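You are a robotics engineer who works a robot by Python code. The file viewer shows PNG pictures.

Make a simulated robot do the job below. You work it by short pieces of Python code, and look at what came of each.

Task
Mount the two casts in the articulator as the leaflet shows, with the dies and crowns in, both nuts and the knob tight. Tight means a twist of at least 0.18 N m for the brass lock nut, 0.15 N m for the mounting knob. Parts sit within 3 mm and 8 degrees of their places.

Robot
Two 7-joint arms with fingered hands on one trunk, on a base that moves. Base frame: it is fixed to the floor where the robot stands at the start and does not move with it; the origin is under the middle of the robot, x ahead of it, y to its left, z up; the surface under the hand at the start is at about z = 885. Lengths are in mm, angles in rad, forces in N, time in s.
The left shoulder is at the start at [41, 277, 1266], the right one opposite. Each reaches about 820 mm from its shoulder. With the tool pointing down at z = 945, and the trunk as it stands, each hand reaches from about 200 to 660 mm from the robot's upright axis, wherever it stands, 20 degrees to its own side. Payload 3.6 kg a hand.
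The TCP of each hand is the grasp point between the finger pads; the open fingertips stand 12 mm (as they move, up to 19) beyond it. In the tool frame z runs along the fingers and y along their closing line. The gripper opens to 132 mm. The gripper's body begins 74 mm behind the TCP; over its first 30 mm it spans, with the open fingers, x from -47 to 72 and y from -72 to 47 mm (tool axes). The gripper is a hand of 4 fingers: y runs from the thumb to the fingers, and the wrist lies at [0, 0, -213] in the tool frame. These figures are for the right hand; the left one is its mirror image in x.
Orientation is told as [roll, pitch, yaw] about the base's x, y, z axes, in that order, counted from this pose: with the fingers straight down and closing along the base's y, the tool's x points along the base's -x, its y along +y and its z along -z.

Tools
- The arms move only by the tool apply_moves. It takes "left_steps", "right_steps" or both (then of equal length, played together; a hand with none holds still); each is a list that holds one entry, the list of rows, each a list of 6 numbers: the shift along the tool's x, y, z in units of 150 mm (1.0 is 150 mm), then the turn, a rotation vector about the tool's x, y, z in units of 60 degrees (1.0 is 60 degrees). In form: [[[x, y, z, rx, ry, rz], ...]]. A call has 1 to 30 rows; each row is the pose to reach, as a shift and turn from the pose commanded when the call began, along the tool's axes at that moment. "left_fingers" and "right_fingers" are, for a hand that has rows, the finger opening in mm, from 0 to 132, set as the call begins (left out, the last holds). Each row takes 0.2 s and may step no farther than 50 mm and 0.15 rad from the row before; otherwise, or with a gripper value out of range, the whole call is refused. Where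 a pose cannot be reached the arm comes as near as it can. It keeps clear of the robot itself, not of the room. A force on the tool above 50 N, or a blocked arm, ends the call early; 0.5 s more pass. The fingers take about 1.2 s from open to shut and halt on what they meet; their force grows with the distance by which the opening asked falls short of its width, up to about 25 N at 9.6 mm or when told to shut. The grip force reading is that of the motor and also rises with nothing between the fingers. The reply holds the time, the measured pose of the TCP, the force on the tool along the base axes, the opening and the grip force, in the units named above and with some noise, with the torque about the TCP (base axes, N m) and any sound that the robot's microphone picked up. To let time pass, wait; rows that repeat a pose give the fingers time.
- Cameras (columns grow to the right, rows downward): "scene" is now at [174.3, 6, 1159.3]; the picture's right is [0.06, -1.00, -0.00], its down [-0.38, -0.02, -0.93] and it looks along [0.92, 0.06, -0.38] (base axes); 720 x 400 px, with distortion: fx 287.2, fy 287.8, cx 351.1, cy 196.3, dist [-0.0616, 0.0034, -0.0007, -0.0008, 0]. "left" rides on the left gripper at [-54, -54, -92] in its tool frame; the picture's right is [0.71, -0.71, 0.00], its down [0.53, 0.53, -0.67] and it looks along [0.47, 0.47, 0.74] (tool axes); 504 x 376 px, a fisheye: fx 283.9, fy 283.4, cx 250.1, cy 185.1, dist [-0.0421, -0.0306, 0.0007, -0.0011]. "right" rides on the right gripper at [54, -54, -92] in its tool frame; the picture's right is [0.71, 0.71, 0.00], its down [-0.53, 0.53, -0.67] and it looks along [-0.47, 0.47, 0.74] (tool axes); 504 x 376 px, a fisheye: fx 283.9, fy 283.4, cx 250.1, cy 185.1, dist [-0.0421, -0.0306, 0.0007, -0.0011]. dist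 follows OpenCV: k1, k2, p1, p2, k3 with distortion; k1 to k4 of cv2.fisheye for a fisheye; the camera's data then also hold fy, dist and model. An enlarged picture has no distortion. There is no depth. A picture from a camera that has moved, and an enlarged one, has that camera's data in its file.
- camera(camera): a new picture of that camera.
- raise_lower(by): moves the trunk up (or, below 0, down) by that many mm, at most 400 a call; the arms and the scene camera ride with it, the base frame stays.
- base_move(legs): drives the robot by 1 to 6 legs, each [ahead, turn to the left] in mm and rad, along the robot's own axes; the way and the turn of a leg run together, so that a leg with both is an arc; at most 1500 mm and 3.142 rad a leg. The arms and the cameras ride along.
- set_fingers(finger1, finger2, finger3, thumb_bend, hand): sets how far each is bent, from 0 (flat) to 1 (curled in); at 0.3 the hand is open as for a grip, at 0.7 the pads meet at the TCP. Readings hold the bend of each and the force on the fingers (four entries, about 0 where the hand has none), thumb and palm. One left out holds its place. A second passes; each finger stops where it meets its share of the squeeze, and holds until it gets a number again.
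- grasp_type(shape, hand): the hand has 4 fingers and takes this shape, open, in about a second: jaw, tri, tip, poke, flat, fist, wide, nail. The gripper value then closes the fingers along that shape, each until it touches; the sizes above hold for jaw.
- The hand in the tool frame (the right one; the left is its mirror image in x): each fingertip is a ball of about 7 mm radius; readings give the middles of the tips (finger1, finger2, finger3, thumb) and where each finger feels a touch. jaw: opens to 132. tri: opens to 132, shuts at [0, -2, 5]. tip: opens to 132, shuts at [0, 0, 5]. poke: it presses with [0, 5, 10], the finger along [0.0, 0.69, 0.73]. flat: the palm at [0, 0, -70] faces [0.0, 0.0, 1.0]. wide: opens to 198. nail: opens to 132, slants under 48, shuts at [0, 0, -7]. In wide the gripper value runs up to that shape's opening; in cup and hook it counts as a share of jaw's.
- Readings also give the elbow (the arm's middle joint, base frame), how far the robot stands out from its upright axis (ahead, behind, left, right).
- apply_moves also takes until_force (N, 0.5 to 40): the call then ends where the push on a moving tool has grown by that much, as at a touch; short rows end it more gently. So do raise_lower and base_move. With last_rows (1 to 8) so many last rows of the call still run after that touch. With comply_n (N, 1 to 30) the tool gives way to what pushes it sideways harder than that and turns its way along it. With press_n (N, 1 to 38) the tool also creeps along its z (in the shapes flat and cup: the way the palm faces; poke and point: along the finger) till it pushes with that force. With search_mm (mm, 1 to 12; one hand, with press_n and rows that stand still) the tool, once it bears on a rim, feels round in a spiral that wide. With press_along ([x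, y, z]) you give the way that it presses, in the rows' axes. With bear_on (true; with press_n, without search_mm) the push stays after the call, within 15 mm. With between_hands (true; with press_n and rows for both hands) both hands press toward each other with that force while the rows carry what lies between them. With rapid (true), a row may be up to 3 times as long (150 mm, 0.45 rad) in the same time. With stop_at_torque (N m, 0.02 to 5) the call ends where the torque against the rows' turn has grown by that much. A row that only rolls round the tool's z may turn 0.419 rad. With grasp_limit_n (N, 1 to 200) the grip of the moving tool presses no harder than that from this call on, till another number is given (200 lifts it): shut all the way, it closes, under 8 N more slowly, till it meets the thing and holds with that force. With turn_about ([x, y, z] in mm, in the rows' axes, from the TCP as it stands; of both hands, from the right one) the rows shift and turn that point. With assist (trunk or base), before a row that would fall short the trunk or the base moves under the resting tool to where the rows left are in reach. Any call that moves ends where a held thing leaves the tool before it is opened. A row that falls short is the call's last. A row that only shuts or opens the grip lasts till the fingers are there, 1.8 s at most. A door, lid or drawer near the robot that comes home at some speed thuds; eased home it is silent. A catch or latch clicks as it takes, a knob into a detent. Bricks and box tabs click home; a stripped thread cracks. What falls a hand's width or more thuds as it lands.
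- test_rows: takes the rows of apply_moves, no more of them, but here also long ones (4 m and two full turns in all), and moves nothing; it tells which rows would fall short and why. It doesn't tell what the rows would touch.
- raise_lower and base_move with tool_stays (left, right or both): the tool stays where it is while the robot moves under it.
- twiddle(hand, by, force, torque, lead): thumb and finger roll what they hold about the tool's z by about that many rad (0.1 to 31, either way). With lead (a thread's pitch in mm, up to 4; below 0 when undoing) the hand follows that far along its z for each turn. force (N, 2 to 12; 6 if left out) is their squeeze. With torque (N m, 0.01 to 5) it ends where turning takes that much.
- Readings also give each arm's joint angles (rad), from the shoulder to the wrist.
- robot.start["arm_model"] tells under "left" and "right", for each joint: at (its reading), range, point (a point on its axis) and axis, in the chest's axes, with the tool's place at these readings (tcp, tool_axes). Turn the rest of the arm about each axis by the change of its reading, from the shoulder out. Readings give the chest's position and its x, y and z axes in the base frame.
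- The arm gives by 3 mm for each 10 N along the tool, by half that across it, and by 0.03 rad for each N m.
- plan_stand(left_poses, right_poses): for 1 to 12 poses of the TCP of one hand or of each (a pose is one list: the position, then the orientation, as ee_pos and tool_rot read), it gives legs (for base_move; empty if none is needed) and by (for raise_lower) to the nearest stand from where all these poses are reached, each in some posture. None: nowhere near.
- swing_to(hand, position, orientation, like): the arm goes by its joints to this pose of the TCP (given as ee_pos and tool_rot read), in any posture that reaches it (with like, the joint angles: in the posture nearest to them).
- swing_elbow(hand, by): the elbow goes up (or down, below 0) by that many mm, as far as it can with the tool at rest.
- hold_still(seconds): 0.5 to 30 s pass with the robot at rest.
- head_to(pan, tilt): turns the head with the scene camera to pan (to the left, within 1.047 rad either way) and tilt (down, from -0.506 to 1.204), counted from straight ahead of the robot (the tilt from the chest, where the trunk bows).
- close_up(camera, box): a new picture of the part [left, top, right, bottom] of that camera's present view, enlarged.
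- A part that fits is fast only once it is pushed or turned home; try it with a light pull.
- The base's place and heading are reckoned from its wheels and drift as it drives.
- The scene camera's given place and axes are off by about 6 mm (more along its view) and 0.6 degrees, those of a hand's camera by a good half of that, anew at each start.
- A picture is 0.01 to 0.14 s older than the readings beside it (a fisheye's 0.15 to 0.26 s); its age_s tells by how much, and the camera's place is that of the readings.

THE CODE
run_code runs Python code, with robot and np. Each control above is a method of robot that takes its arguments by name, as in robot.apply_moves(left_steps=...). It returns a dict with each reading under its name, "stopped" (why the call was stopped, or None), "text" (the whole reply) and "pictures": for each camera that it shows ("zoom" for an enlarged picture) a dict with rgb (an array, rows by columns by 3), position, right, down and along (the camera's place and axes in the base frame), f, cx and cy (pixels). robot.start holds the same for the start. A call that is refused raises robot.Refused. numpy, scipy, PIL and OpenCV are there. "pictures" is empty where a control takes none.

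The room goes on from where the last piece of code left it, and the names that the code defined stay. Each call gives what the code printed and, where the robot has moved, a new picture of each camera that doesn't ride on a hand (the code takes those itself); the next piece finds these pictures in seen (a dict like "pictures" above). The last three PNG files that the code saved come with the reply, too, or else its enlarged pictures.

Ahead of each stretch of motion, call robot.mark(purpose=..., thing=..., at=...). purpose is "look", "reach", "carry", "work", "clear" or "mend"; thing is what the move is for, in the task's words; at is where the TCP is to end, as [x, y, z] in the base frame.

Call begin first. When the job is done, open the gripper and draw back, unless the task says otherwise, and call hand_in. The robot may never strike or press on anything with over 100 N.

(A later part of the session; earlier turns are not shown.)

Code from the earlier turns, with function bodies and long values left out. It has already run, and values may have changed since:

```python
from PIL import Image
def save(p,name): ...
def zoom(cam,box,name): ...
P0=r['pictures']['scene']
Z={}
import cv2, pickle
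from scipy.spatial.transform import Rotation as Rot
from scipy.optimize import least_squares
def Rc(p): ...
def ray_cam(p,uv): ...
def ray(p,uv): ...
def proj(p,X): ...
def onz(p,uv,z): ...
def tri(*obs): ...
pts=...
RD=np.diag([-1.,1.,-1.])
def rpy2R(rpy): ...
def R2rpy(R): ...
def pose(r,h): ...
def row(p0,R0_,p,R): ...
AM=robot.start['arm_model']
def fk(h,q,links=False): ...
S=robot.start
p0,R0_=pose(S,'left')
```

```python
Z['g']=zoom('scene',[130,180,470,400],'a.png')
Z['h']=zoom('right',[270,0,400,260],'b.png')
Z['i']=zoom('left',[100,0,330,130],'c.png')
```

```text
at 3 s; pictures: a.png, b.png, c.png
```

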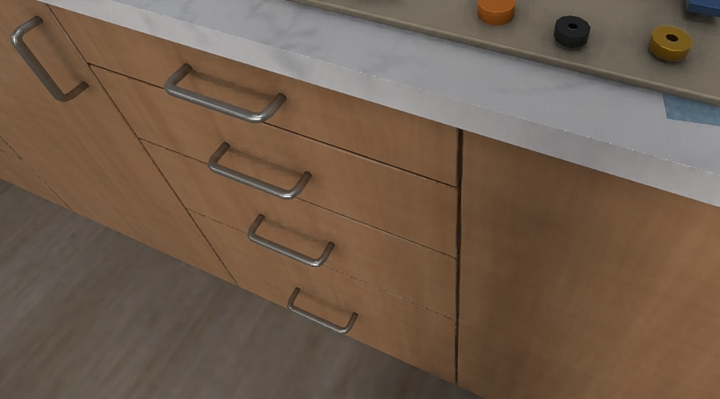

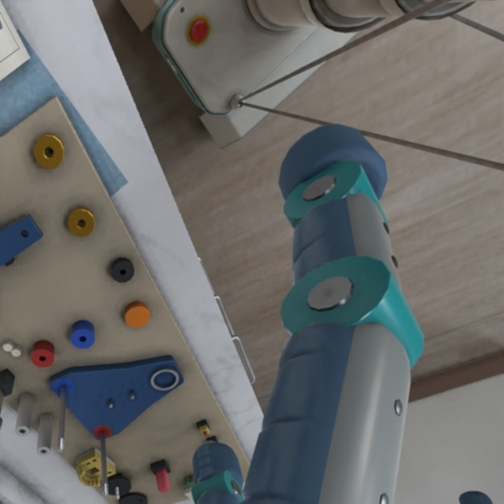

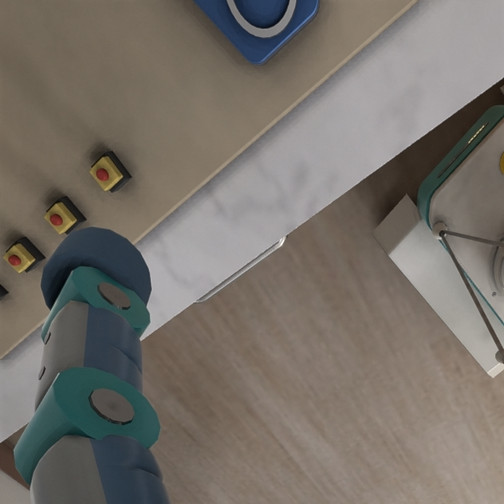

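```python
TH=np.radians(-13.3)
def uv_(X): 
    c,s=np.cos(TH),np.sin(TH); return np.array([c*X[0]+s*X[1],-s*X[0]+c*X[1],X[2]])
for uv in [(150,333),(300,226),(490,88)]: print('edge L',uv_(onz(Z['i'],uv,885)))
for uv in [(85,0),(190,240),(262,412)]: print('edge R',uv_(onz(Z['h'],uv,885)))
for uv in [(150,15),(400,83),(700,167)]: print('edge S',uv_(onz(Z['g'],uv,885)))
X,e=tri((Z['g'],(257,118)),(Z['i'],(285,241)),(Z['h'],(238,339)));print(uv_(X),e)
X,e=tri((Z['g'],(168,88)),(Z['i'],(201,301)),(Z['h'],(253,381)));print(uv_(X),e)
X,e=tri((Z['g'],(288,196)),(Z['h'],(218,297)));print(uv_(X),e)
for k,v in pts.items(): print(k,uv_(tri(*v)[0]))
```

```text
edge L [368.69 412.56 885.  ]
edge L [365.45 266.12 885.  ]
edge L [363.47 129.36 885.  ]
edge R [ 363.06 -147.76  885.  ]
edge R [364.81  74.41 885.  ]
edge R [371.59 389.99 885.  ]
edge S [367.88 380.31 885.  ]
edge S [364.83 158.4  885.  ]
edge S [360.42 -34.72 885.  ]
[356.61 296.51 806.67] [3.64 1.31 4.3 ]
[359.83 393.63 807.81] [4.11 2.8  6.23]
[357.08 298.31 680.11] [2.56 2.56]
ring [464.85 219.98 911.83]
pinF top [512.74 218.57 921.22]
pinB top [546.97 219.03 920.5 ]
red base [588.94 271.62 907.73]
blue base [591.94 164.54 905.16]
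red top [ 592.76  273.15 1015.81]
blue top [ 589.79  163.71 1014.77]
redsp [583.1  105.01 911.01]
bluesp [523.32 106.06 911.52]
sl1 [654.88 212.99 957.97]
sl2 [654.54 163.68 957.56]
Tl [632.26  16.37 910.8 ]
Tr [630.09 -93.49 909.69]
Tm [570.79 -36.78 910.73]
Tf [504.36 -35.17 910.98]
stud [639.11 410.23 933.35]
lp hole [657.64 485.42 902.44]
die1 [452.03 470.14 920.08]
die4 [453.4  344.6  916.71]
uc h1 [522.03 488.38 928.47]
uc h2 [488.48 482.84 929.  ]
at 3 s; pictures: none, as the robot has not moved
```

```python
S0=S['pictures']['scene']
LF={'position': np.array([ 148.3,  -67.3, 1162.6]), 'right': np.array([-6.827e-01, -7.307e-01,  6.000e-04]), 'down': np.array([-0.2528,  0.2354, -0.9385]), 'along': np.array([ 0.6856, -0.6408, -0.3454]), 'f': 480.5, 'cx': 268.7, 'cy': 183.4}
X,e=tri((S0,(613,100)),(LF,(152,24)));print('leaflet TL',uv_(X),e)
print('leaflet BL',uv_(onz(P0,(596,258),886)),uv_(onz(LF,(233,396),886)))
print('stand back L',uv_(onz(P0,(563,167),888)))
print('backsplash',uv_(onz(Z['b'],(640,185),885)),uv_(onz(Z['b'],(120,120),885)))
for uv in [(132,148),(562,247),(520,140),(232,93)]:
    print('board',uv_(onz(P0,uv,891)))
print('cup',uv_(onz(P0,(190,95),885)),uv_(onz(P0,(138,84),885)))
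SP=dict(S0); SP.update({k:LF[k] for k in ('position','right','down','along')})
for uv in [(545,0),(660,48)]:
    o,d=ray(SP,uv); o=uv_(o);d=uv_(d); print('wall/cab',o+d*(800-o[0])/d[0])
for uv in [(625,0),(700,45)]:
    o,d=ray(SP,uv); o=uv_(o);d=uv_(d); print('cab front',[o+d*(z-o[2])/d[2] for z in (1350,1400)])
```

```text
leaflet TL [ 605.55 -165.67 1145.84] [2.01 2.01]
leaflet BL [ 419.99 -146.59  886.  ] [ 421.14 -149.84  886.  ]
stand back L [ 602.36 -147.16  888.  ]
backsplash [760.84  58.58 885.  ] [754.31 504.48 885.  ]
board [424.55 529.02 891.  ]
board [ 419.9  -108.63  891.  ]
board [664.01 -88.66 891.  ]
board [685.71 519.77 891.  ]
cup [659.61 623.56 885.  ] [685.7  830.11 885.  ]
wall/cab [  800.   -1183.13  1480.98]
wall/cab [  800.   -2639.76  1473.06]
cab front [array([ 428.3 , -815.63, 1350.  ]), array([  499.94, -1024.88,  1400.  ])]
cab front [array([  422.57, -1562.28,  1350.  ]), array([  492.68, -1970.73,  1400.  ])]
at 3 s; pictures: none, as the robot has not moved
```

```python
for uv in [(390,330),(325,330),(300,360),(375,90),(325,182),(480,225)]:
    print(uv,[uv_(onz(Z['lb'],uv,z)) for z in (0,300)])
```

```text
(390, 330) [array([ -868.14, -1170.51,     0.  ]), array([-563.09, -839.51,  300.  ])]
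(325, 330) [array([-667.86, -846.34,    0.  ]), array([-410.91, -593.2 ,  300.  ])]
(300, 360) [array([-816.47, -742.38,    0.  ]), array([-523.83, -514.21,  300.  ])]
(375, 90) [array([ 210.58, -849.57,    0.  ]), array([ 256.55, -595.65,  300.  ])]
(325, 182) [array([  45.37, -743.72,    0.  ]), array([ 131.02, -515.23,  300.  ])]
(480, 225) [array([ -469.65, -1347.8 ,     0.  ]), array([-260.3 , -974.23,  300.  ])]
at 3 s; pictures: none, as the robot has not moved
```

```python
def W(u,v,z):
    c,s=np.cos(TH),np.sin(TH); return np.array([c*u-s*v,s*u+c*v,z])
robot.mark(purpose="reach", thing="articulator parts on the board", at=list(W(470,355,1057)))
r=robot.base_move(legs=[[0,np.pi/2+TH],[105,0],[133.5,-np.pi/2]])
print(r['stopped'],r['robot x, y, heading'],uv_(list(r['robot x, y, heading'][:2])+[0]),r['stands out'])
r=robot.raise_lower(by=-100)
print(r['text'])
```

```text
None [133.5, 190.3, -0.21] [ 86.14 215.91   0.  ] [465.0, 258.0, 501.0, 497.0]
time_s: 13.8
left_ee_pos: [546.0, 269.3, 1058.9]
left_tool_rot: [-0.001, 0.001, -0.215]
left_wrist_force: [0.6, 0.2, 1.0]
left_torque: [-0.02, 0.02, 0.05]
left_opening: 131.7
left_finger_force: 0.1
left_shape: jaw
left_bend: [0.3, 0.3, 0.3, 0.3]
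left_finger forces: [0.0, 0.0, 0.1, 0.1, 0.1, 0.1]
left_fingertips: [[-72.8, 0.0, 5.4], [0.1, 72.6, 4.4], [73.0, -0.1, 5.5], [0.0, -73.1, 4.1]]
left_joint angles: [1.452, 0.902, -0.901, 2.002, -1.377, 1.857, -0.138]
left_elbow: [539.1, 545.5, 1188.9]
right_ee_pos: [472.9, -53.3, 1122.6]
right_tool_rot: [0.001, 0.002, -0.217]
right_wrist_force: [-0.1, 0.0, -0.1]
right_torque: [0.0, 0.0, 0.01]
right_opening: 131.9
right_finger_force: 0.0
right_shape: jaw
right_bend: [0.3, 0.3, 0.3, 0.3]
right_finger forces: [0.1, 0.0, 0.1, 0.0, 0.1, 0.0]
right_fingertips: [[72.3, 0.4, 4.4], [0.7, 72.1, 5.2], [-71.4, 0.0, 5.0], [0.2, -73.1, 5.4]]
right_joint angles: [1.531, 0.88, -0.782, 1.916, 1.862, -1.995, -0.131]
right_elbow: [356.5, -287.3, 1212.7]
trunk travel left (down, up): [-425.0, 251.0]
robot x, y, heading: [133.5, 190.4, -0.212]
stands out: [465.0, 260.0, 501.0, 492.0]
chest position: [141.0, 191.1, 1145.4]
chest axes: [[0.9763, -0.2143, -0.03], [0.2144, 0.9767, 0.0], [0.0293, -0.0065, 0.9995]]
head pan, tilt: [0.099, 0.7]
at 14 s; pictures: scene
```

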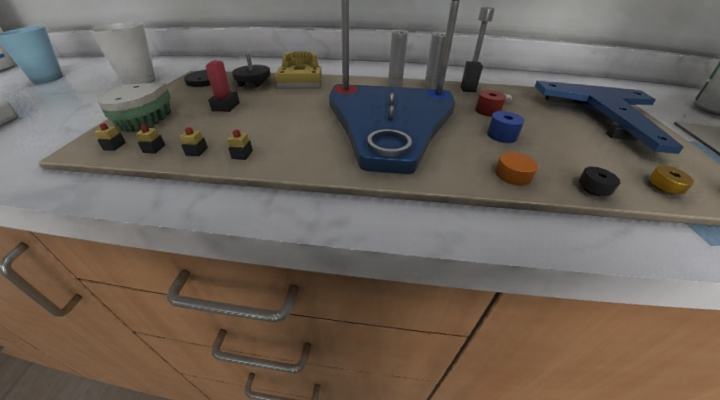

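```python
robot.mark(purpose="look", thing="articulator", at=[546,269,1059])
r=robot.head_to(pan=0.0, tilt=0.3)
ST=r
def snap(cam): 
    r=robot.camera(camera=cam); return r['pictures'][cam], r
P1,r=snap('scene');L1,r=snap('left');R1,r=snap('right')
print(r.keys())
print(r['text'])
save(L1,'a.png');save(R1,'b.png')
for p in (P1,L1,R1): print({a:v for a,v in p.items() if a!='rgb'})
```

```text
dict_keys(['stopped', 'text', 'taken', 'pictures'])
taken
{'position': array([ 306.9,  154.6, 1063.4]), 'right': array([-0.21, -0.98,  0.  ]), 'down': array([-0.29,  0.06, -0.95]), 'along': array([ 0.93, -0.21, -0.3 ]), 'f': 287.2, 'cx': 351.1, 'cy': 196.3, 'fy': 287.8, 'dist': array([-0.06,  0.  , -0.  , -0.  ,  0.  ]), 'model': 'radial', 'age_s': 0.013}
{'position': array([ 587. ,  205.3, 1148.9]), 'right': array([-0.84, -0.54,  0.  ]), 'down': array([-0.4 ,  0.63,  0.67]), 'along': array([-0.36,  0.56, -0.74]), 'f': 283.9, 'cx': 250.1, 'cy': 185.1, 'fy': 283.4, 'dist': array([-0.04, -0.03,  0.  , -0.  ]), 'model': 'fisheye', 'age_s': 0.196}
{'position': array([ 409.3,  -95. , 1212.6]), 'right': array([-0.54,  0.84,  0.  ]), 'down': array([0.63, 0.4 , 0.67]), 'along': array([ 0.56,  0.36, -0.74]), 'f': 283.9, 'cx': 250.1, 'cy': 185.1, 'fy': 283.4, 'dist': array([-0.04, -0.03,  0.  , -0.  ]), 'model': 'fisheye', 'age_s': 0.227}
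at 15 s; pictures: scene, a.png, b.png
```

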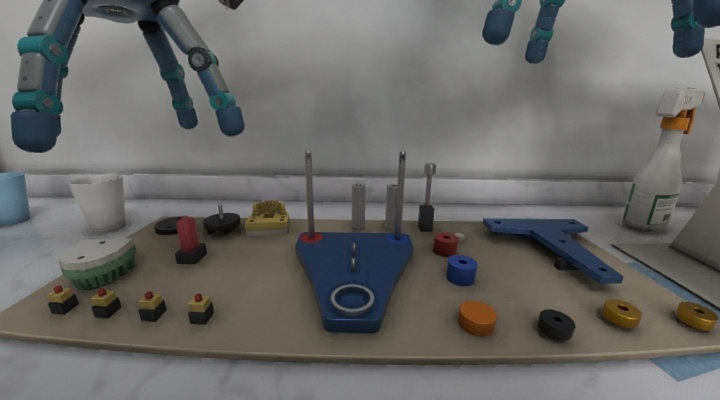

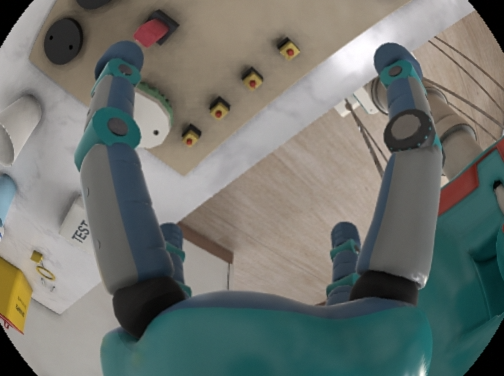

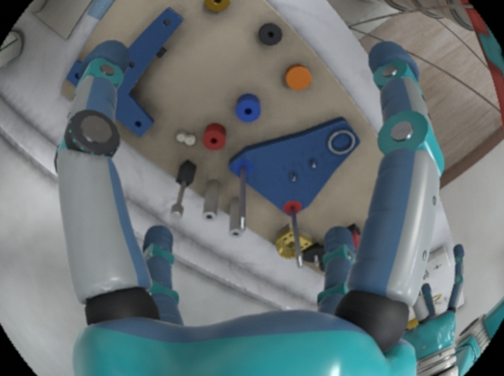

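```python
Z['s1']=zoom('scene',[280,215,430,340],'a.png')
Z['s2']=zoom('scene',[150,190,300,275],'b.png')
Z['s3']=zoom('scene',[40,230,225,335],'c.png')
```

```text
at 15 s; pictures: a.png, b.png, c.png
```

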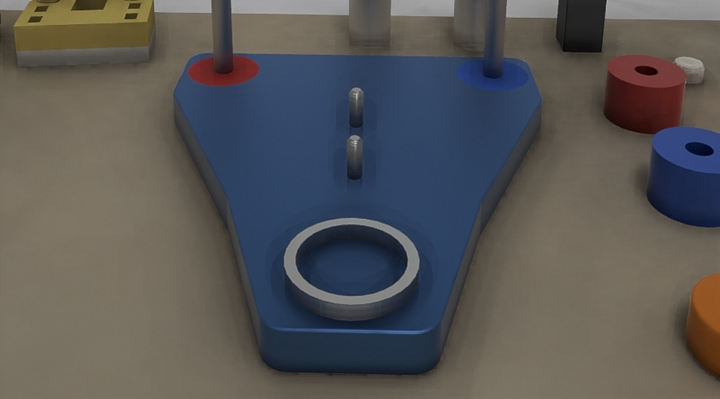

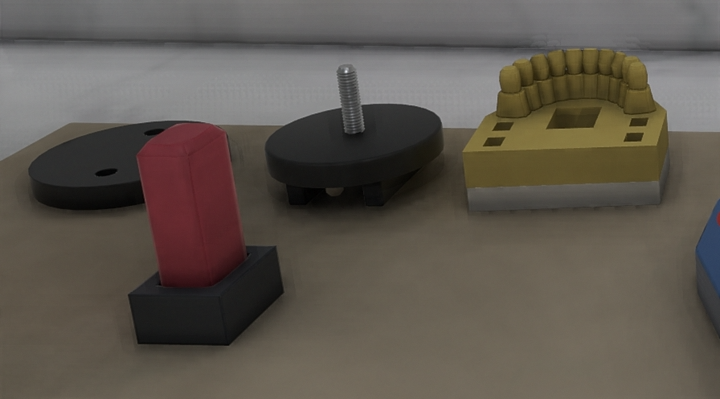

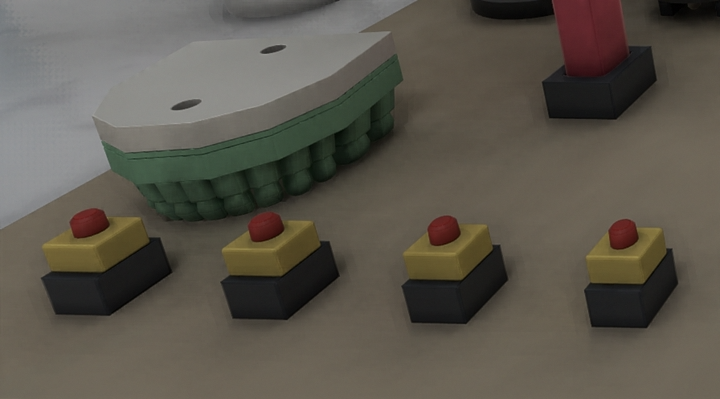

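```python
Z['R1a']=zoom('right',[225,100,365,240],'a.png')
Z['L1a']=zoom('left',[30,0,200,100],'b.png')
Z['L1b']=zoom('left',[170,25,310,160],'c.png')
```

```text
at 15 s; pictures: a.png, b.png, c.png
```

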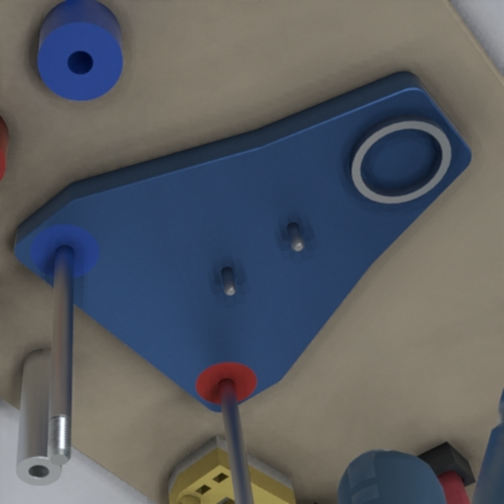

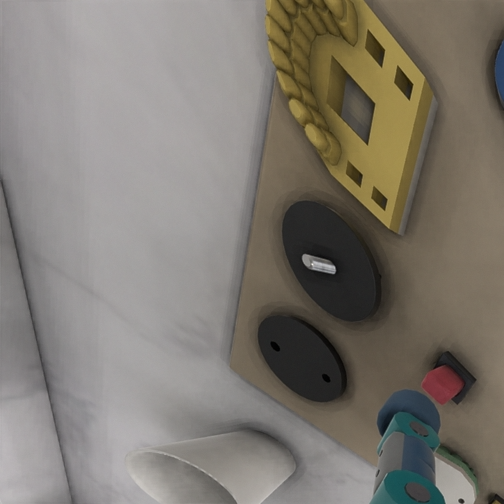

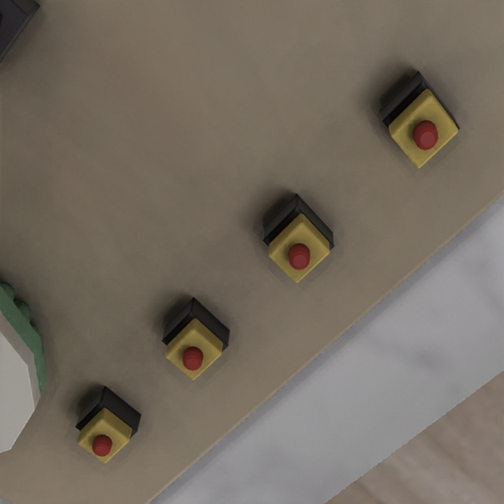

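```python
from scipy.ndimage import map_coordinates, gaussian_filter
def sm(p,s=1.0):
    k='_sm%g'%s
    if k not in p: p[k]=gaussian_filter(np.asarray(p['rgb'],float),(s,s,0))
    return p[k]
def onz_n(p,uv,z):
    uv=np.atleast_2d(uv);d=np.c_[(uv-[p['cx'],p['cy']])/p['f'],np.ones(len(uv))]@Rc(p).T
    o=np.array(p['position'],float);return o+d*((z-o[2])/d[:,2])[:,None]
def edges(p,uv,n,w,s=1.0,pol=0):
    im=sm(p,s);t=np.arange(-w,w+.01,.25)
    q=uv[:,None,:]+n[:,None,:]*t[None,:,None]
    c=np.stack([map_coordinates(im[...,k],[q[...,1],q[...,0]],order=1,mode='nearest') for k in range(3)],-1)
    dc=c[:,4:]-c[:,:-4];tt=t[2:-2]
    g=np.linalg.norm(dc,axis=-1)
    if pol: g=g*((dc.sum(-1)*pol)>0)
    gw=g*np.exp(-.5*(tt/(w*.9))**2)
    i=gw.argmax(1);ar=np.arange(len(uv))
    off=np.zeros(len(uv))
    for j in ar:
        a,b=max(0,i[j]-4),min(len(tt),i[j]+5);ww=np.maximum(g[j,a:b]-.6*g[j,i[j]],0)+1e-9
        off[j]=(ww*tt[a:b]).sum()/ww.sum()
    H,Wd=im.shape[:2]
    ok=(uv[:,0]>2)&(uv[:,0]<Wd-3)&(uv[:,1]>2)&(uv[:,1]<H-3)&(i>0)&(i<len(tt)-1)
    return uv+n*off[:,None],g[ar,i]*ok
def fitcirc(p,uv0,z,r,arc=None,w=5,fixr=False,pol=0,gmin=2.0):
    c=onz(p,uv0,z) if len(uv0)==2 else np.array([uv0[0],uv0[1],z],float)
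    o=np.array(p['position']);a0=np.arctan2(o[1]-c[1],o[0]-c[0])
    th=a0+(np.linspace(0,2*np.pi,120,endpoint=False) if arc is None else np.concatenate([np.radians(np.arange(a,b,3.)) for a,b in arc]))
    e=np.c_[np.cos(th),np.sin(th),0*th];tg=np.c_[-np.sin(th),np.cos(th),0*th]
    x=np.array([c[0],c[1],r])
    for ww in (w,w*.7,2.5,2.5):
        C=np.array([x[0],x[1],z]);uv=proj(p,C+x[2]*e);t=proj(p,C+x[2]*e+.01*tg)-uv;t/=np.linalg.norm(t,axis=1)[:,None]
        n=np.c_[t[:,1],-t[:,0]];n*=np.sign(((proj(p,C+(x[2]+.1)*e)-uv)*n).sum(1))[:,None]
        E,g=edges(p,uv,n,max(ww,2.5),pol=pol);ok=g>gmin
        def res(y): return ((proj(p,np.array([y[0],y[1],z])+(r if fixr else y[2])*e)-E)*n).sum(1)[ok]
        s=least_squares(res,x,loss='cauchy',f_scale=.5);x=s.x
        if fixr: x[2]=r
    C=np.array([x[0],x[1],z])
    p.setdefault('_ov',[]).append(proj(p,C+x[2]*e))
    return dict(c=C,r=x[2],uv=proj(p,C),med=np.median(abs(s.fun)),n=ok.sum())
def show(p,name,pts=None,sc=2,gain=1.0):
    im=np.clip(np.asarray(p['rgb'],float)*gain,0,255).astype(np.uint8)
    im=cv2.resize(im,None,fx=sc,fy=sc,interpolation=cv2.INTER_CUBIC)
    L=list(p.get('_ov',[]))
    if pts is not None: L.append(np.atleast_2d(proj(p,pts)))
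    for A in L:
        for q in A:
            if np.all(np.abs(q)<1e4): cv2.circle(im,(int(round((q[0]+.5)*sc-.5)),int(round((q[1]+.5)*sc-.5))),1,(0,255,0),-1)
    if name: Image.fromarray(im).save(name)
    return im
Z['s4']=zoom('scene',[410,210,590,345],'a.png')
Z['s5']=zoom('scene',[295,140,445,240],'b.png')
Z['R1b']=zoom('right',[160,15,320,175],'c.png')
Z['R1c']=robot.close_up(camera='right',box=[160,170,320,280])['pictures']['zoom']
Z['s6']=robot.close_up(camera='scene',box=[475,205,720,340])['pictures']['zoom']
Z['R1d']=robot.close_up(camera='right',box=[100,0,240,140])['pictures']['zoom']
```

```text
at 15 s; pictures: a.png, b.png, c.png
```

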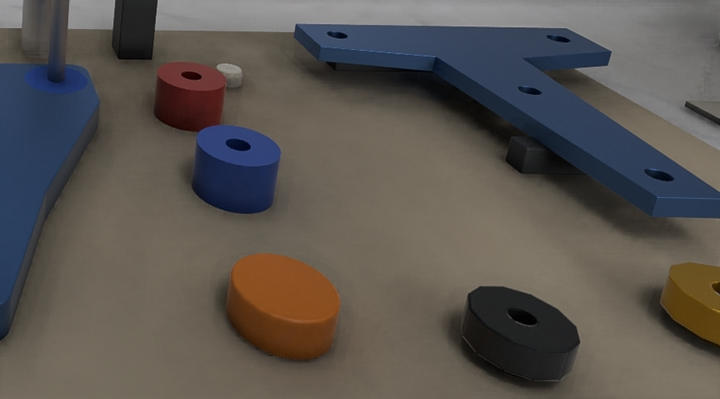

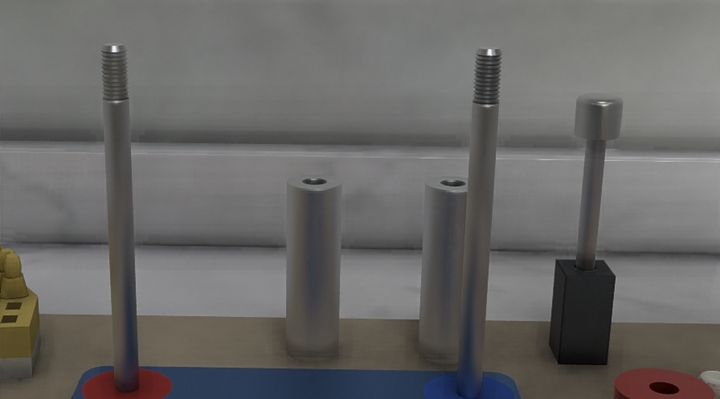

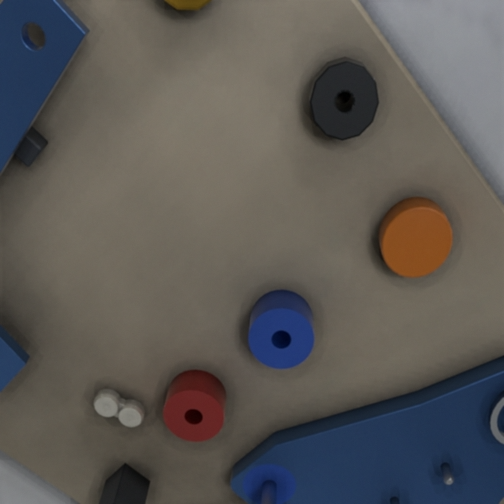

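```python
save(Z['R1c'],'a.png');save(Z['s6'],'b.png');save(Z['R1d'],'c.png')
```

```text
at 15 s; pictures: a.png, b.png, c.png
```

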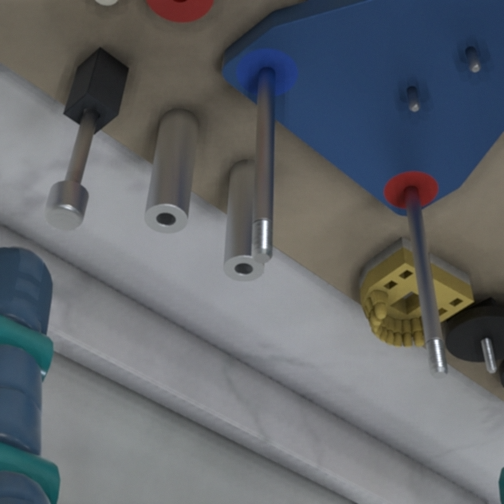

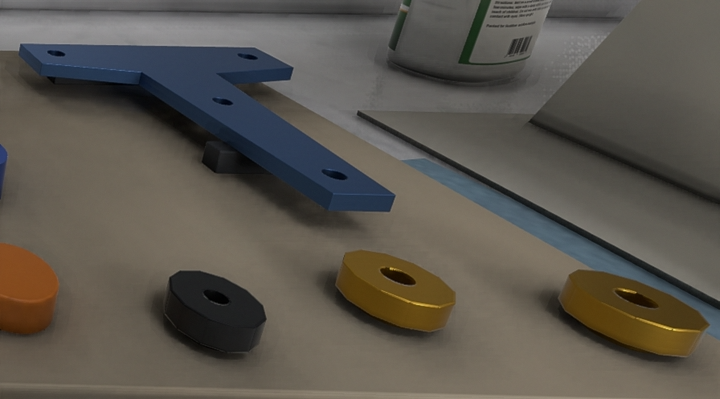

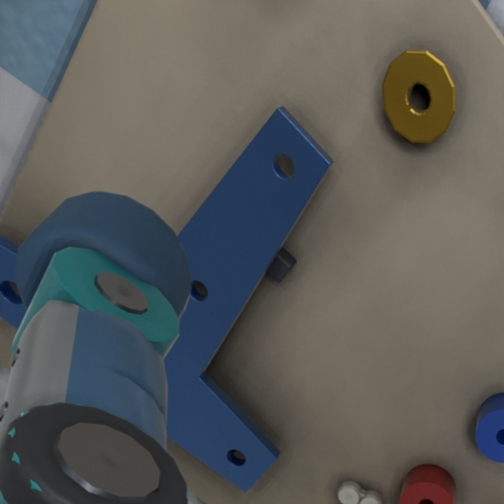

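```python
for k in Z:
    c={'r':'right','R':'right','l':'left','L':'left','h':'right','i':'left'}.get(k[0],'scene')
    Z[k]['cam']=c; Z[k]['ep']=1 if k[0] in 'sRL' else 0
OB=[]  # (name, pic, uv, sigma)
def ob(name,p,uv,s=1.0): OB.append((name,p,np.array(uv,float),s))
def obc(name,p,uv,z,r,s=.4,**kw):
    f=fitcirc(p,uv,z,r,**kw); print(name,p['cam'],np.round(f['uv']-uv,1),'r %.2f med %.2f n %d'%(f['r'],f['med'],f['n'])); ob(name,p,f['uv'],s)
for k,uv in [('f',(248,263)),('r2',(420,199)),('s1',(352,260)),('R1a',(401,162))]: obc('ring',Z[k],uv,911,18.8,w=3,pol=-1)
for k,uv in [('f',(269,70)),('r2',(291,307)),('l1',(340,73)),('s1',(223,70)),('R1a',(226,382))]: obc('red base',Z[k],uv,906,12.5,w=4)
for k,uv in [('b',(539,254)),('r2',(167,156)),('s4',(191,75)),('R1b',(193,416))]: obc('redsp',Z[k],uv,911,4.2,w=3)
for k,uv in [('b',(515,304)),('r2',(250,116)),('s4',(238,145)),('R1b',(281,339))]: obc('bluesp',Z[k],uv,911,4.2,w=3)
for k,uv in [('e',(204,104)),('r2',(169,348)),('s5',(314,181)),('R1c',(243,268))]: ob('sl1',Z[k],uv)
for k,uv in [('e',(320,119)),('r2',(125,307)),('s5',(452,183)),('R1c',(166,218))]: ob('sl2',Z[k],uv)
for k,uv in [('c',(279,63)),('r1',(291,402)),('s4',(337,34.5)),('R1d',(235,457))]: obc('Tl',Z[k],uv,910,4.2,w=3)
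for k,uv in [('c',(494,97)),('r1',(121,219)),('s4',(558,39))]: obc('Tr',Z[k],uv,910,4.2,w=3)
for k,uv in [('c',(385,133)),('r1',(311,257)),('s4',(530,90))]: obc('Tm',Z[k],uv,910,4,w=3)
for k,uv in [('c',(388,207)),('r1',(431,183)),('s4',(659,175)),('R1d',(283,166))]: obc('Tf',Z[k],uv,910,4,w=3)
for k,uv in [('c',(328,281)),('s6',(398,276)),('R1d',(418,96.5))]: ob('nut1',Z[k],uv)
for k,uv in [('c',(519,336)),('s6',(636,298))]: ob('nut2',Z[k],uv)
for k,uv in [('c',(155,261)),('s4',(522,317)),('R1b',(344,101))]: ob('knob',Z[k],uv)
for k,uv in [('b',(264,28)),('r2',(296,438)),('s5',(114,45)),('R1c',(440,371))]: ob('red top',Z[k],uv,1.5)
for k,uv in [('b',(453,49)),('r2',(205,345)),('s5',(489,49)),('R1c',(262,258))]: ob('blue top',Z[k],uv,1.5)
for k,uv in [('d',(149,129)),('l1',(103,218)),('s2',(154,132)),('L1a',(275,346))]: ob('lpB',Z[k],uv)
for k,uv in [('l1',(165,267)),('s2',(105,172)),('L1a',(326,378))]: ob('lpF',Z[k],uv)
for k,uv in [('a',(281,124)),('l1',(276,401)),('s3',(273,49))]: ob('ucB',Z[k],uv)
for k,uv in [('a',(228,157)),('l1',(315,430)),('s3',(186,104))]: ob('ucF',Z[k],uv)
for k,uv in [('d',(421,181)),('l1',(202,115)),('s2',(495,142)),('L1a',(379,197))]: ob('sockBL',Z[k],uv)
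for k,uv in [('d',(436,166)),('l1',(176,84)),('s2',(503,127)),('L1a',(354,174))]: ob('sockFL',Z[k],uv)
for k,uv in [('d',(551,194)),('s2',(634,137)),('L1a',(403,80)),('R1c',(406,274))]: ob('sockBR',Z[k],uv)
for k,uv in [('d',(564,178)),('s2',(638,122.5)),('L1a',(375,46)),('R1c',(395,285))]: ob('sockFR',Z[k],uv)
for i,(a,b,c,d) in enumerate([((182,222),(88,214),(101,447),(361,450)),((273,241),(265,217),(192.5,360),(385,427)),((369,261),(444,221),(299,259),(408,404)),((470,283),(623,224),(425,138),(434,377))]):
    for k,uv in zip(('a','s3','L1b','l1'),(a,b,c,d)): ob('die%d'%(i+1),Z[k],uv,1.5)
CAL={c:np.zeros(6) for c in ('scene','left','right')}
def corr(p,cal=None,dr=None):
    cal=(CAL if cal is None else cal)[p['cam']]
    R=Rc(p);o=np.array(p['position'],float)+R@cal[:3];R=R@Rot.from_rotvec(cal[3:]).as_matrix()
    if p.get('ep',1)==0:
        dr=DR if dr is None else dr
        Q=Rot.from_rotvec([0,0,dr[2]]).as_matrix();o=Q@o+[dr[0],dr[1],0];R=Q@R
    return o,R
DR=np.zeros(3)
def cp(p):
    o,R=corr(p);q={k:v for k,v in p.items() if k!='_ov'};q.update(position=o,right=R[:,0],down=R[:,1],along=R[:,2],raw=p);return q
LM={}
EXTRA=[]
def bundle(verbose=True):
    global DR
    names=sorted(set(o[0] for o in OB));names=[n for n in names if sum(o[0]==n for o in OB)>1]
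    obs=[o for o in OB if o[0] in names]
    X0=np.array([tri(*[(cp(p),uv) for n2,p,uv,s in obs if n2==n])[0] for n in names])
    pics=list({id(o[1]):o[1] for o in obs}.values());pi={id(p):i for i,p in enumerate(pics)}
    poses=list({tuple(np.round(p['position'],1)):0 for p in pics}.keys())
    gi=[poses.index(tuple(np.round(p['position'],1))) for p in pics]
    I=np.array([pi[id(o[1])] for o in obs]);J=np.array([names.index(o[0]) for o in obs]);UV=np.array([o[2] for o in obs]);SG=np.array([o[3] for o in obs])
    F=np.array([p['f'] for p in pics]);C=np.array([[p['cx'],p['cy']] for p in pics])
    R_=np.array([Rc(p) for p in pics]);O_=np.array([p['position'] for p in pics]);ci=np.array([('scene','left','right').index(p['cam']) for p in pics]);e0=np.array([p.get('ep',1)==0 for p in pics])
    pr=np.r_[4,4,7,[.008]*3,[2.5]*3,[.005]*3,[2.5]*3,[.005]*3,30,30,.05];ng=len(poses);pg=np.tile([.3,.3,.3,.0007,.0007,.0007],ng)
    def res(x):
        cal=x[:18].reshape(3,6)[ci]+x[21:21+6*ng].reshape(ng,6)[gi];dr=x[18:21];X=x[21+6*ng:].reshape(-1,3)
        O=O_+np.einsum('nij,nj->ni',R_,cal[:,:3]);R=R_@Rot.from_rotvec(cal[:,3:]).as_matrix()
        Q=Rot.from_rotvec([0,0,dr[2]]).as_matrix();O[e0]=O[e0]@Q.T+[dr[0],dr[1],0];R[e0]=Q@R[e0]
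        c=np.einsum('ni,nij->nj',X[J]-O[I],R[I]);e=(c[:,:2]/c[:,2:]*F[I,None]+C[I]-UV)/SG[:,None]
        ex=[f(dict(zip(names,X))) for f in EXTRA]
        return np.r_[e.ravel(),x[:21]/pr,x[21:21+6*ng]/pg,ex]
    x0=np.r_[CAL['scene'],CAL['left'],CAL['right'],DR,np.zeros(6*ng),X0.ravel()]
    s=least_squares(res,x0,loss='soft_l1',f_scale=2,x_scale='jac')
    x=s.x;sd=np.sqrt(np.diag(np.linalg.inv(s.jac.T@s.jac)))
    for i,c in enumerate(('scene','left','right')):
        CAL[c]=x[6*i:6*i+6]
        if verbose: print(c,x[6*i:6*i+3],np.degrees(x[6*i+3:6*i+6]),'sd',sd[6*i:6*i+3],np.degrees(sd[6*i+3:6*i+6]))
    DR=x[18:21];LM.update(zip(names,x[21+6*ng:].reshape(-1,3)))
    e=s.fun[:2*len(obs)].reshape(-1,2);print('drift',DR[:2],np.degrees(DR[2]),'rms',np.sqrt((e**2).mean()))
    for o,ee in zip(obs,e):
        if np.linalg.norm(ee)>3: print(' outlier',o[0],o[1]['cam'],o[1].get('ep',1),ee*o[3])
    return dict(zip(names,sd[21+6*ng:].reshape(-1,3)))
sd=bundle()
for k in LM: print(k,LM[k],uv_(LM[k]),sd[k])
```

```text
ring scene [-0.2 -0.2] r 18.22 med 0.14 n 120
ring right [-0.5  1.2] r 18.71 med 0.08 n 120
ring scene [-2.6 -0.4] r 18.95 med 0.36 n 86
ring right [-0.4  1.1] r 18.62 med 0.07 n 120
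red base scene [ 0.5 -0.4] r 14.22 med 0.08 n 113
red base right [-0.5  0.8] r 14.38 med 0.05 n 120
red base left [-0.8  1.8] r 14.34 med 0.07 n 117
red base scene [ 0.3 -0.3] r 14.27 med 0.10 n 118
red base right [-0.3  1.2] r 14.49 med 0.06 n 116
redsp scene [-0.2 -1. ] r 4.23 med 0.03 n 120
redsp right [-0.5 -0.2] r 4.27 med 0.04 n 120
redsp scene [-0.   0.2] r 4.24 med 0.05 n 120
redsp right [0.1 0.3] r 4.38 med 0.03 n 120
bluesp scene [-0.  -0.1] r 4.27 med 0.04 n 120
bluesp right [-0.3 -0.6] r 4.31 med 0.03 n 120
bluesp scene [-0.4 -0.7] r 4.33 med 0.04 n 120
bluesp right [-0.2  0.1] r 4.40 med 0.03 n 120
Tl scene [0.  0.1] r 4.56 med 0.06 n 120
Tl right [ 0.6 -0.1] r 4.62 med 0.07 n 120
Tl scene [-0.2  0.1] r 4.54 med 0.07 n 120
Tl right [0.8 0.2] r 4.66 med 0.08 n 120
Tr scene [-0.1  0.3] r 4.56 med 0.07 n 120
Tr right [0.8 1. ] r 4.70 med 0.08 n 120
Tr scene [-0.1 -0.7] r 4.64 med 0.08 n 120
Tm scene [-0.1  0.6] r 4.01 med 0.08 n 120
Tm right [0.1 0. ] r 4.10 med 0.10 n 120
Tm scene [-1.   0.2] r 4.02 med 0.12 n 120
Tf scene [-0.5  0.4] r 3.81 med 0.09 n 120
Tf right [-0.1  0.6] r 3.87 med 0.15 n 120
Tf scene [-0.6 -0.3] r 3.85 med 0.11 n 120
Tf right [ 0.4 -0.5] r 3.92 med 0.15 n 120
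scene [-1.13 -0.58 -4.34] [-0.11 -0.1  -0.41] sd [1.92 1.44 1.46] [0.17 0.15 0.14]
left [-1.51 -1.07 -3.77] [-0.52 -0.04  0.1 ] sd [1.85 1.75 1.77] [0.24 0.19 0.15]
right [ 2.23 -2.62  0.74] [ 0.09 -0.09 -0.38] sd [1.86 1.6  1.62] [0.14 0.18 0.13]
drift [3.98 0.  ] 0.337132194375824 rms 0.620023184552489
 outlier sockFR right 1 [-4.   -0.87]
 outlier die2 left 0 [-4.72  2.65]
Tf [ 486.03 -147.79  912.31] [507.   -32.02 912.31] [1.52 2.3  1.86]
Tl [ 621.17 -125.35  912.29] [633.34  20.91 912.29] [1.88 2.3  1.94]
Tm [ 549.84 -163.84  912.34] [572.79 -32.95 912.34] [1.66 2.37 1.9 ]
Tr [ 594.44 -231.52  912.49] [631.76 -88.56 912.49] [1.8  2.59 1.98]
blue top [ 613.23   28.44 1015.66] [ 590.24  168.75 1015.66] [1.86 1.97 1.64]
bluesp [535.66 -14.22 911.61] [524.56 109.39 911.61] [1.64 2.   1.84]
die1 [556.13 368.85 914.93] [456.36 486.9  914.93] [2.04 2.59 1.96]
die2 [545.73 325.36 915.03] [456.24 442.18 915.03] [1.95 2.39 1.92]
die3 [535.49 282.06 914.94] [456.24 397.68 914.94] [1.87 2.23 1.89]
die4 [525.46 238.92 914.76] [456.4  353.4  914.76] [1.79 2.1  1.86]
knob [444.31 -44.74 906.07] [442.69  58.68 906.07] [1.49 2.04 1.86]
lpB [757.63 330.57 899.62] [661.26 496.   899.62] [2.86 2.69 2.27]
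lpF [723.99 333.47 899.73] [627.86 491.09 899.73] [2.7  2.64 2.24]
nut1 [ 439.6  -113.93  906.25] [454.01  -9.74 906.25] [1.48 2.21 1.9 ]
nut2 [ 416.23 -179.34  905.64] [446.33 -78.78 905.64] [1.49 2.46 1.96]
red base [639.79 134.72 905.61] [591.64 278.29 905.61] [2.08 1.99 1.94]
red top [ 638.63  134.49 1015.58] [ 590.56  277.8  1015.58] [2.06 1.98 1.66]
redsp [593.79 -28.27 911.64] [584.37 109.09 911.64] [1.81 2.05 1.88]
ring [505.17 111.27 909.85] [466.02 224.5  909.85] [1.64 1.89 1.84]
sl1 [687.26  61.84 957.78] [654.6  218.29 957.78] [2.22 2.01 1.84]
sl2 [675.54  13.65 957.74] [654.28 168.69 957.74] [2.13 2.04 1.83]
sockBL [696.28 213.5  911.44] [628.49 367.95 911.44] [2.35 2.16 2.02]
sockBR [691.98 171.65 911.35] [633.93 326.23 911.35] [2.32 2.08 1.99]
sockFL [708.8  212.43 911.36] [640.92 369.8  911.36] [2.41 2.17 2.04]
sockFR [704.05 170.52 911.64] [645.94 327.91 911.64] [2.38 2.09 2.01]
ucB [626.54 366.   924.84] [525.53 500.32 924.84] [2.51 2.78 2.08]
ucF [592.03 367.9  925.29] [491.52 494.23 925.29] [2.45 2.8  2.07]
at 15 s; pictures: none, as the robot has not moved
```

```python
def zm(cam,box):
    p=robot.close_up(camera=cam,box=[float(b) for b in box])['pictures']['zoom'];p['cam']=cam;p['ep']=1;return p
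Z['t1']=zm('scene',[0,0,260,165]);Z['t2']=zm('scene',[160,70,260,145]);Z['t3']=zm('scene',[470,0,600,75])
def tips(r,h):
    p,R=pose(r,h);return np.array(r[h+'_fingertips'])@R.T+p
def ballpts(p,c,r):
    d=c-p['position'];d/=np.linalg.norm(d);a=np.cross(d,[0,0,1.]);a/=np.linalg.norm(a);b=np.cross(d,a)
    t=np.linspace(0,2*np.pi,40)[:,None];return np.r_[[c],c+r*(np.cos(t)*a+np.sin(t)*b)]
for k,h,n in (('t1','left','a.png'),('t2','left','b.png'),('t3','right','c.png')):
    q=cp(Z[k]);show(q,n,np.concatenate([ballpts(q,c,7) for c in tips(ST,h)]),sc=1,gain=1.5)
```

```text
at 15 s; pictures: a.png, b.png, c.png
```

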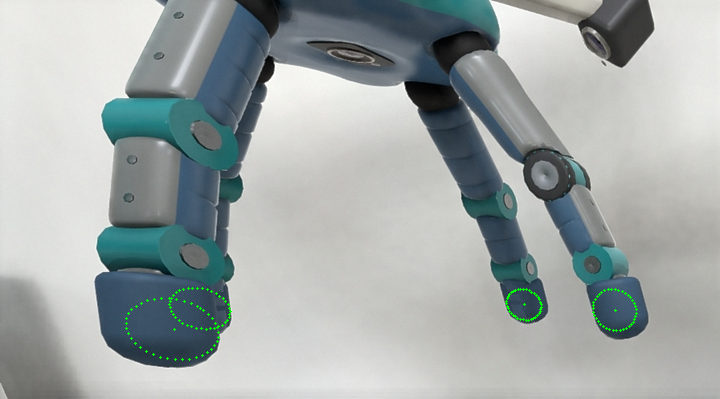

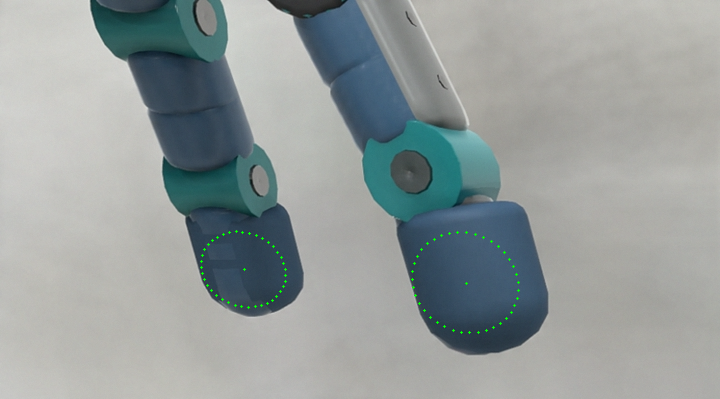

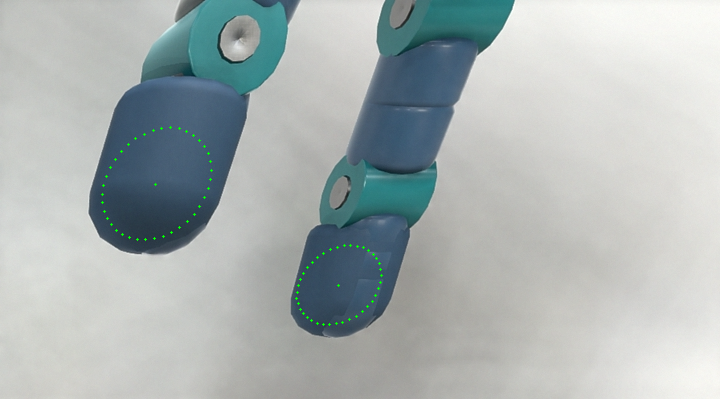

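```python
OB=[o for o in OB if not(o[0]=='ring' and o[1] is Z['s1']) and not(o[0]=='die2' and o[1] is Z['l1']) and not(o[0]=='sockFR' and o[1] is Z['R1c'])]
Z['s1'].pop('_ov');obc('ring',Z['s1'],(352,260),914,18.5,w=3,pol=-1,arc=[(50,310)])
EXTRA[:]=[lambda X:(X['red top'][0]-X['red base'][0])/.4,lambda X:(X['red top'][1]-X['red base'][1])/.4,
 lambda X:(X['Tl'][2]-X['Tf'][2])/.15,lambda X:(X['Tl'][2]-X['Tr'][2])/.15,lambda X:(X['redsp'][2]-X['bluesp'][2])/.1,lambda X:(X['die1'][2]-X['die4'][2])/.3]
sd=bundle()
def fitcircs(ps,c,r,arcs=None,w=5,fixr=False,fixz=False,pol=0,gmin=2.0,quiet=False):
    x=np.array([c[0],c[1],c[2],r],float)
    if arcs is None or not isinstance(arcs[0],(list,type(None))): arcs=[arcs]*len(ps)
    def full(y): return np.array([y[0],y[1],c[2] if fixz else y[2],r if fixr else y[3]])
    for ww in (w,w*.7,3,2.5):
        D=[]
        for p,arc in zip(ps,arcs):
            o=np.array(p['position']);a0=np.arctan2(o[1]-x[1],o[0]-x[0])
            th=a0+(np.linspace(0,2*np.pi,120,endpoint=False) if arc is None else np.concatenate([np.radians(np.arange(a,b,3.)) for a,b in arc]))
            e=np.c_[np.cos(th),np.sin(th),0*th];tg=np.c_[-np.sin(th),np.cos(th),0*th]
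            uv=proj(p,x[:3]+x[3]*e);t=proj(p,x[:3]+x[3]*e+.01*tg)-uv;t/=np.linalg.norm(t,axis=1)[:,None]
            n=np.c_[t[:,1],-t[:,0]];n*=np.sign(((proj(p,x[:3]+(x[3]+.1)*e)-uv)*n).sum(1))[:,None]
            E,g=edges(p,uv,n,max(ww,2.5),pol=pol);D.append((p,e,n,E,g>gmin))
        def res(y):
            y=full(y);return np.concatenate([((proj(p,y[:3]+y[3]*e)-E)*n).sum(1)[ok] for p,e,n,E,ok in D])
        s=least_squares(res,x,loss='cauchy',f_scale=.7);x=full(s.x)
    for p,e,n,E,ok in D: p.setdefault('_ov',[]).append(proj(p,x[:3]+x[3]*e))
    if not quiet: print('  circle',uv_(x[:3]),'r %.2f med %.2f n %d'%(x[3],np.median(abs(s.fun)),len(s.fun)))
    return x
a,b=cp(Z['s4']),cp(Z['R1b'])
X,e=tri((a,(285,290)),(b,(416,242)));print(uv_(X),e)
puck=fitcircs([a,b],X,14.5,arcs=[[(110,250)],[(90,270)]],w=8)
x=fitcircs([a],[puck[0],puck[1],892],puck[3],arcs=[[(-70,70)]],w=8,fixr=True)
show(a,'a.png');show(b,'b.png')
a,b=cp(Z['s2']),cp(Z['L1a'])
lp=fitcircs([a,b],(LM['lpB']+LM['lpF'])/2,28,arcs=[[(-170,-100)],[(90,270)]],w=8)
show(a,'c.png',gain=2)
for k in ('ring','lpB','lpF','red base','red top','blue top','bluesp','knob','nut1'): print(k,uv_(LM[k]))
for uv in [(137,343),(229,344),(470,210),(659,204)]: print([uv_(onz(a,uv,z)) for z in (890,892)])
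print(tri((a,(470,210)),(b,(404,234))))
```

```text
ring scene [-0.9 -2.4] r 17.85 med 0.15 n 87
scene [-1.1  -0.71 -5.19] [-0.16 -0.18 -0.41] sd [1.88 1.41 1.34] [0.09 0.12 0.1 ]
left [-1.42 -0.38 -3.52] [-0.55 -0.06  0.05] sd [1.78 1.72 1.58] [0.23 0.18 0.15]
right [ 1.76 -2.74  0.18] [ 0.06  0.05 -0.38] sd [1.78 1.59 1.54] [0.12 0.15 0.12]
drift [ 4.04 -0.53] 0.35728603290488686 rms 0.4353099745506559
[454.47 119.4  903.65] [0.28 0.28]
  circle [454.55 119.59 904.94] r 14.68 med 0.09 n 107
  circle [455.26 119.6  890.28] r 14.68 med 0.26 n 47
  circle [644.41 495.24 899.19] r 27.58 med 0.18 n 84
ring [465.27 224.36 910.45]
lpB [661.06 497.18 899.44]
lpF [627.58 492.22 899.53]
red base [591.11 278.72 905.66]
red top [ 590.94  278.61 1015.51]
blue top [ 590.08  169.   1015.71]
bluesp [524.24 109.53 911.55]
knob [442.33  58.61 906.01]
nut1 [453.76  -9.9  906.18]
[array([544.42, 432.14, 890.  ]), array([541.16, 429.75, 892.  ])]
[array([544.66, 408.78, 890.  ]), array([541.4 , 406.66, 892.  ])]
[array([624.06, 377.16, 890.  ]), array([619.89, 375.39, 892.  ])]
[array([630.34, 319.73, 890.  ]), array([626.1 , 318.62, 892.  ])]
(array([688.85, 222.4 , 892.36]), array([0.18, 0.18]))
at 15 s; pictures: a.png, b.png, c.png
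```

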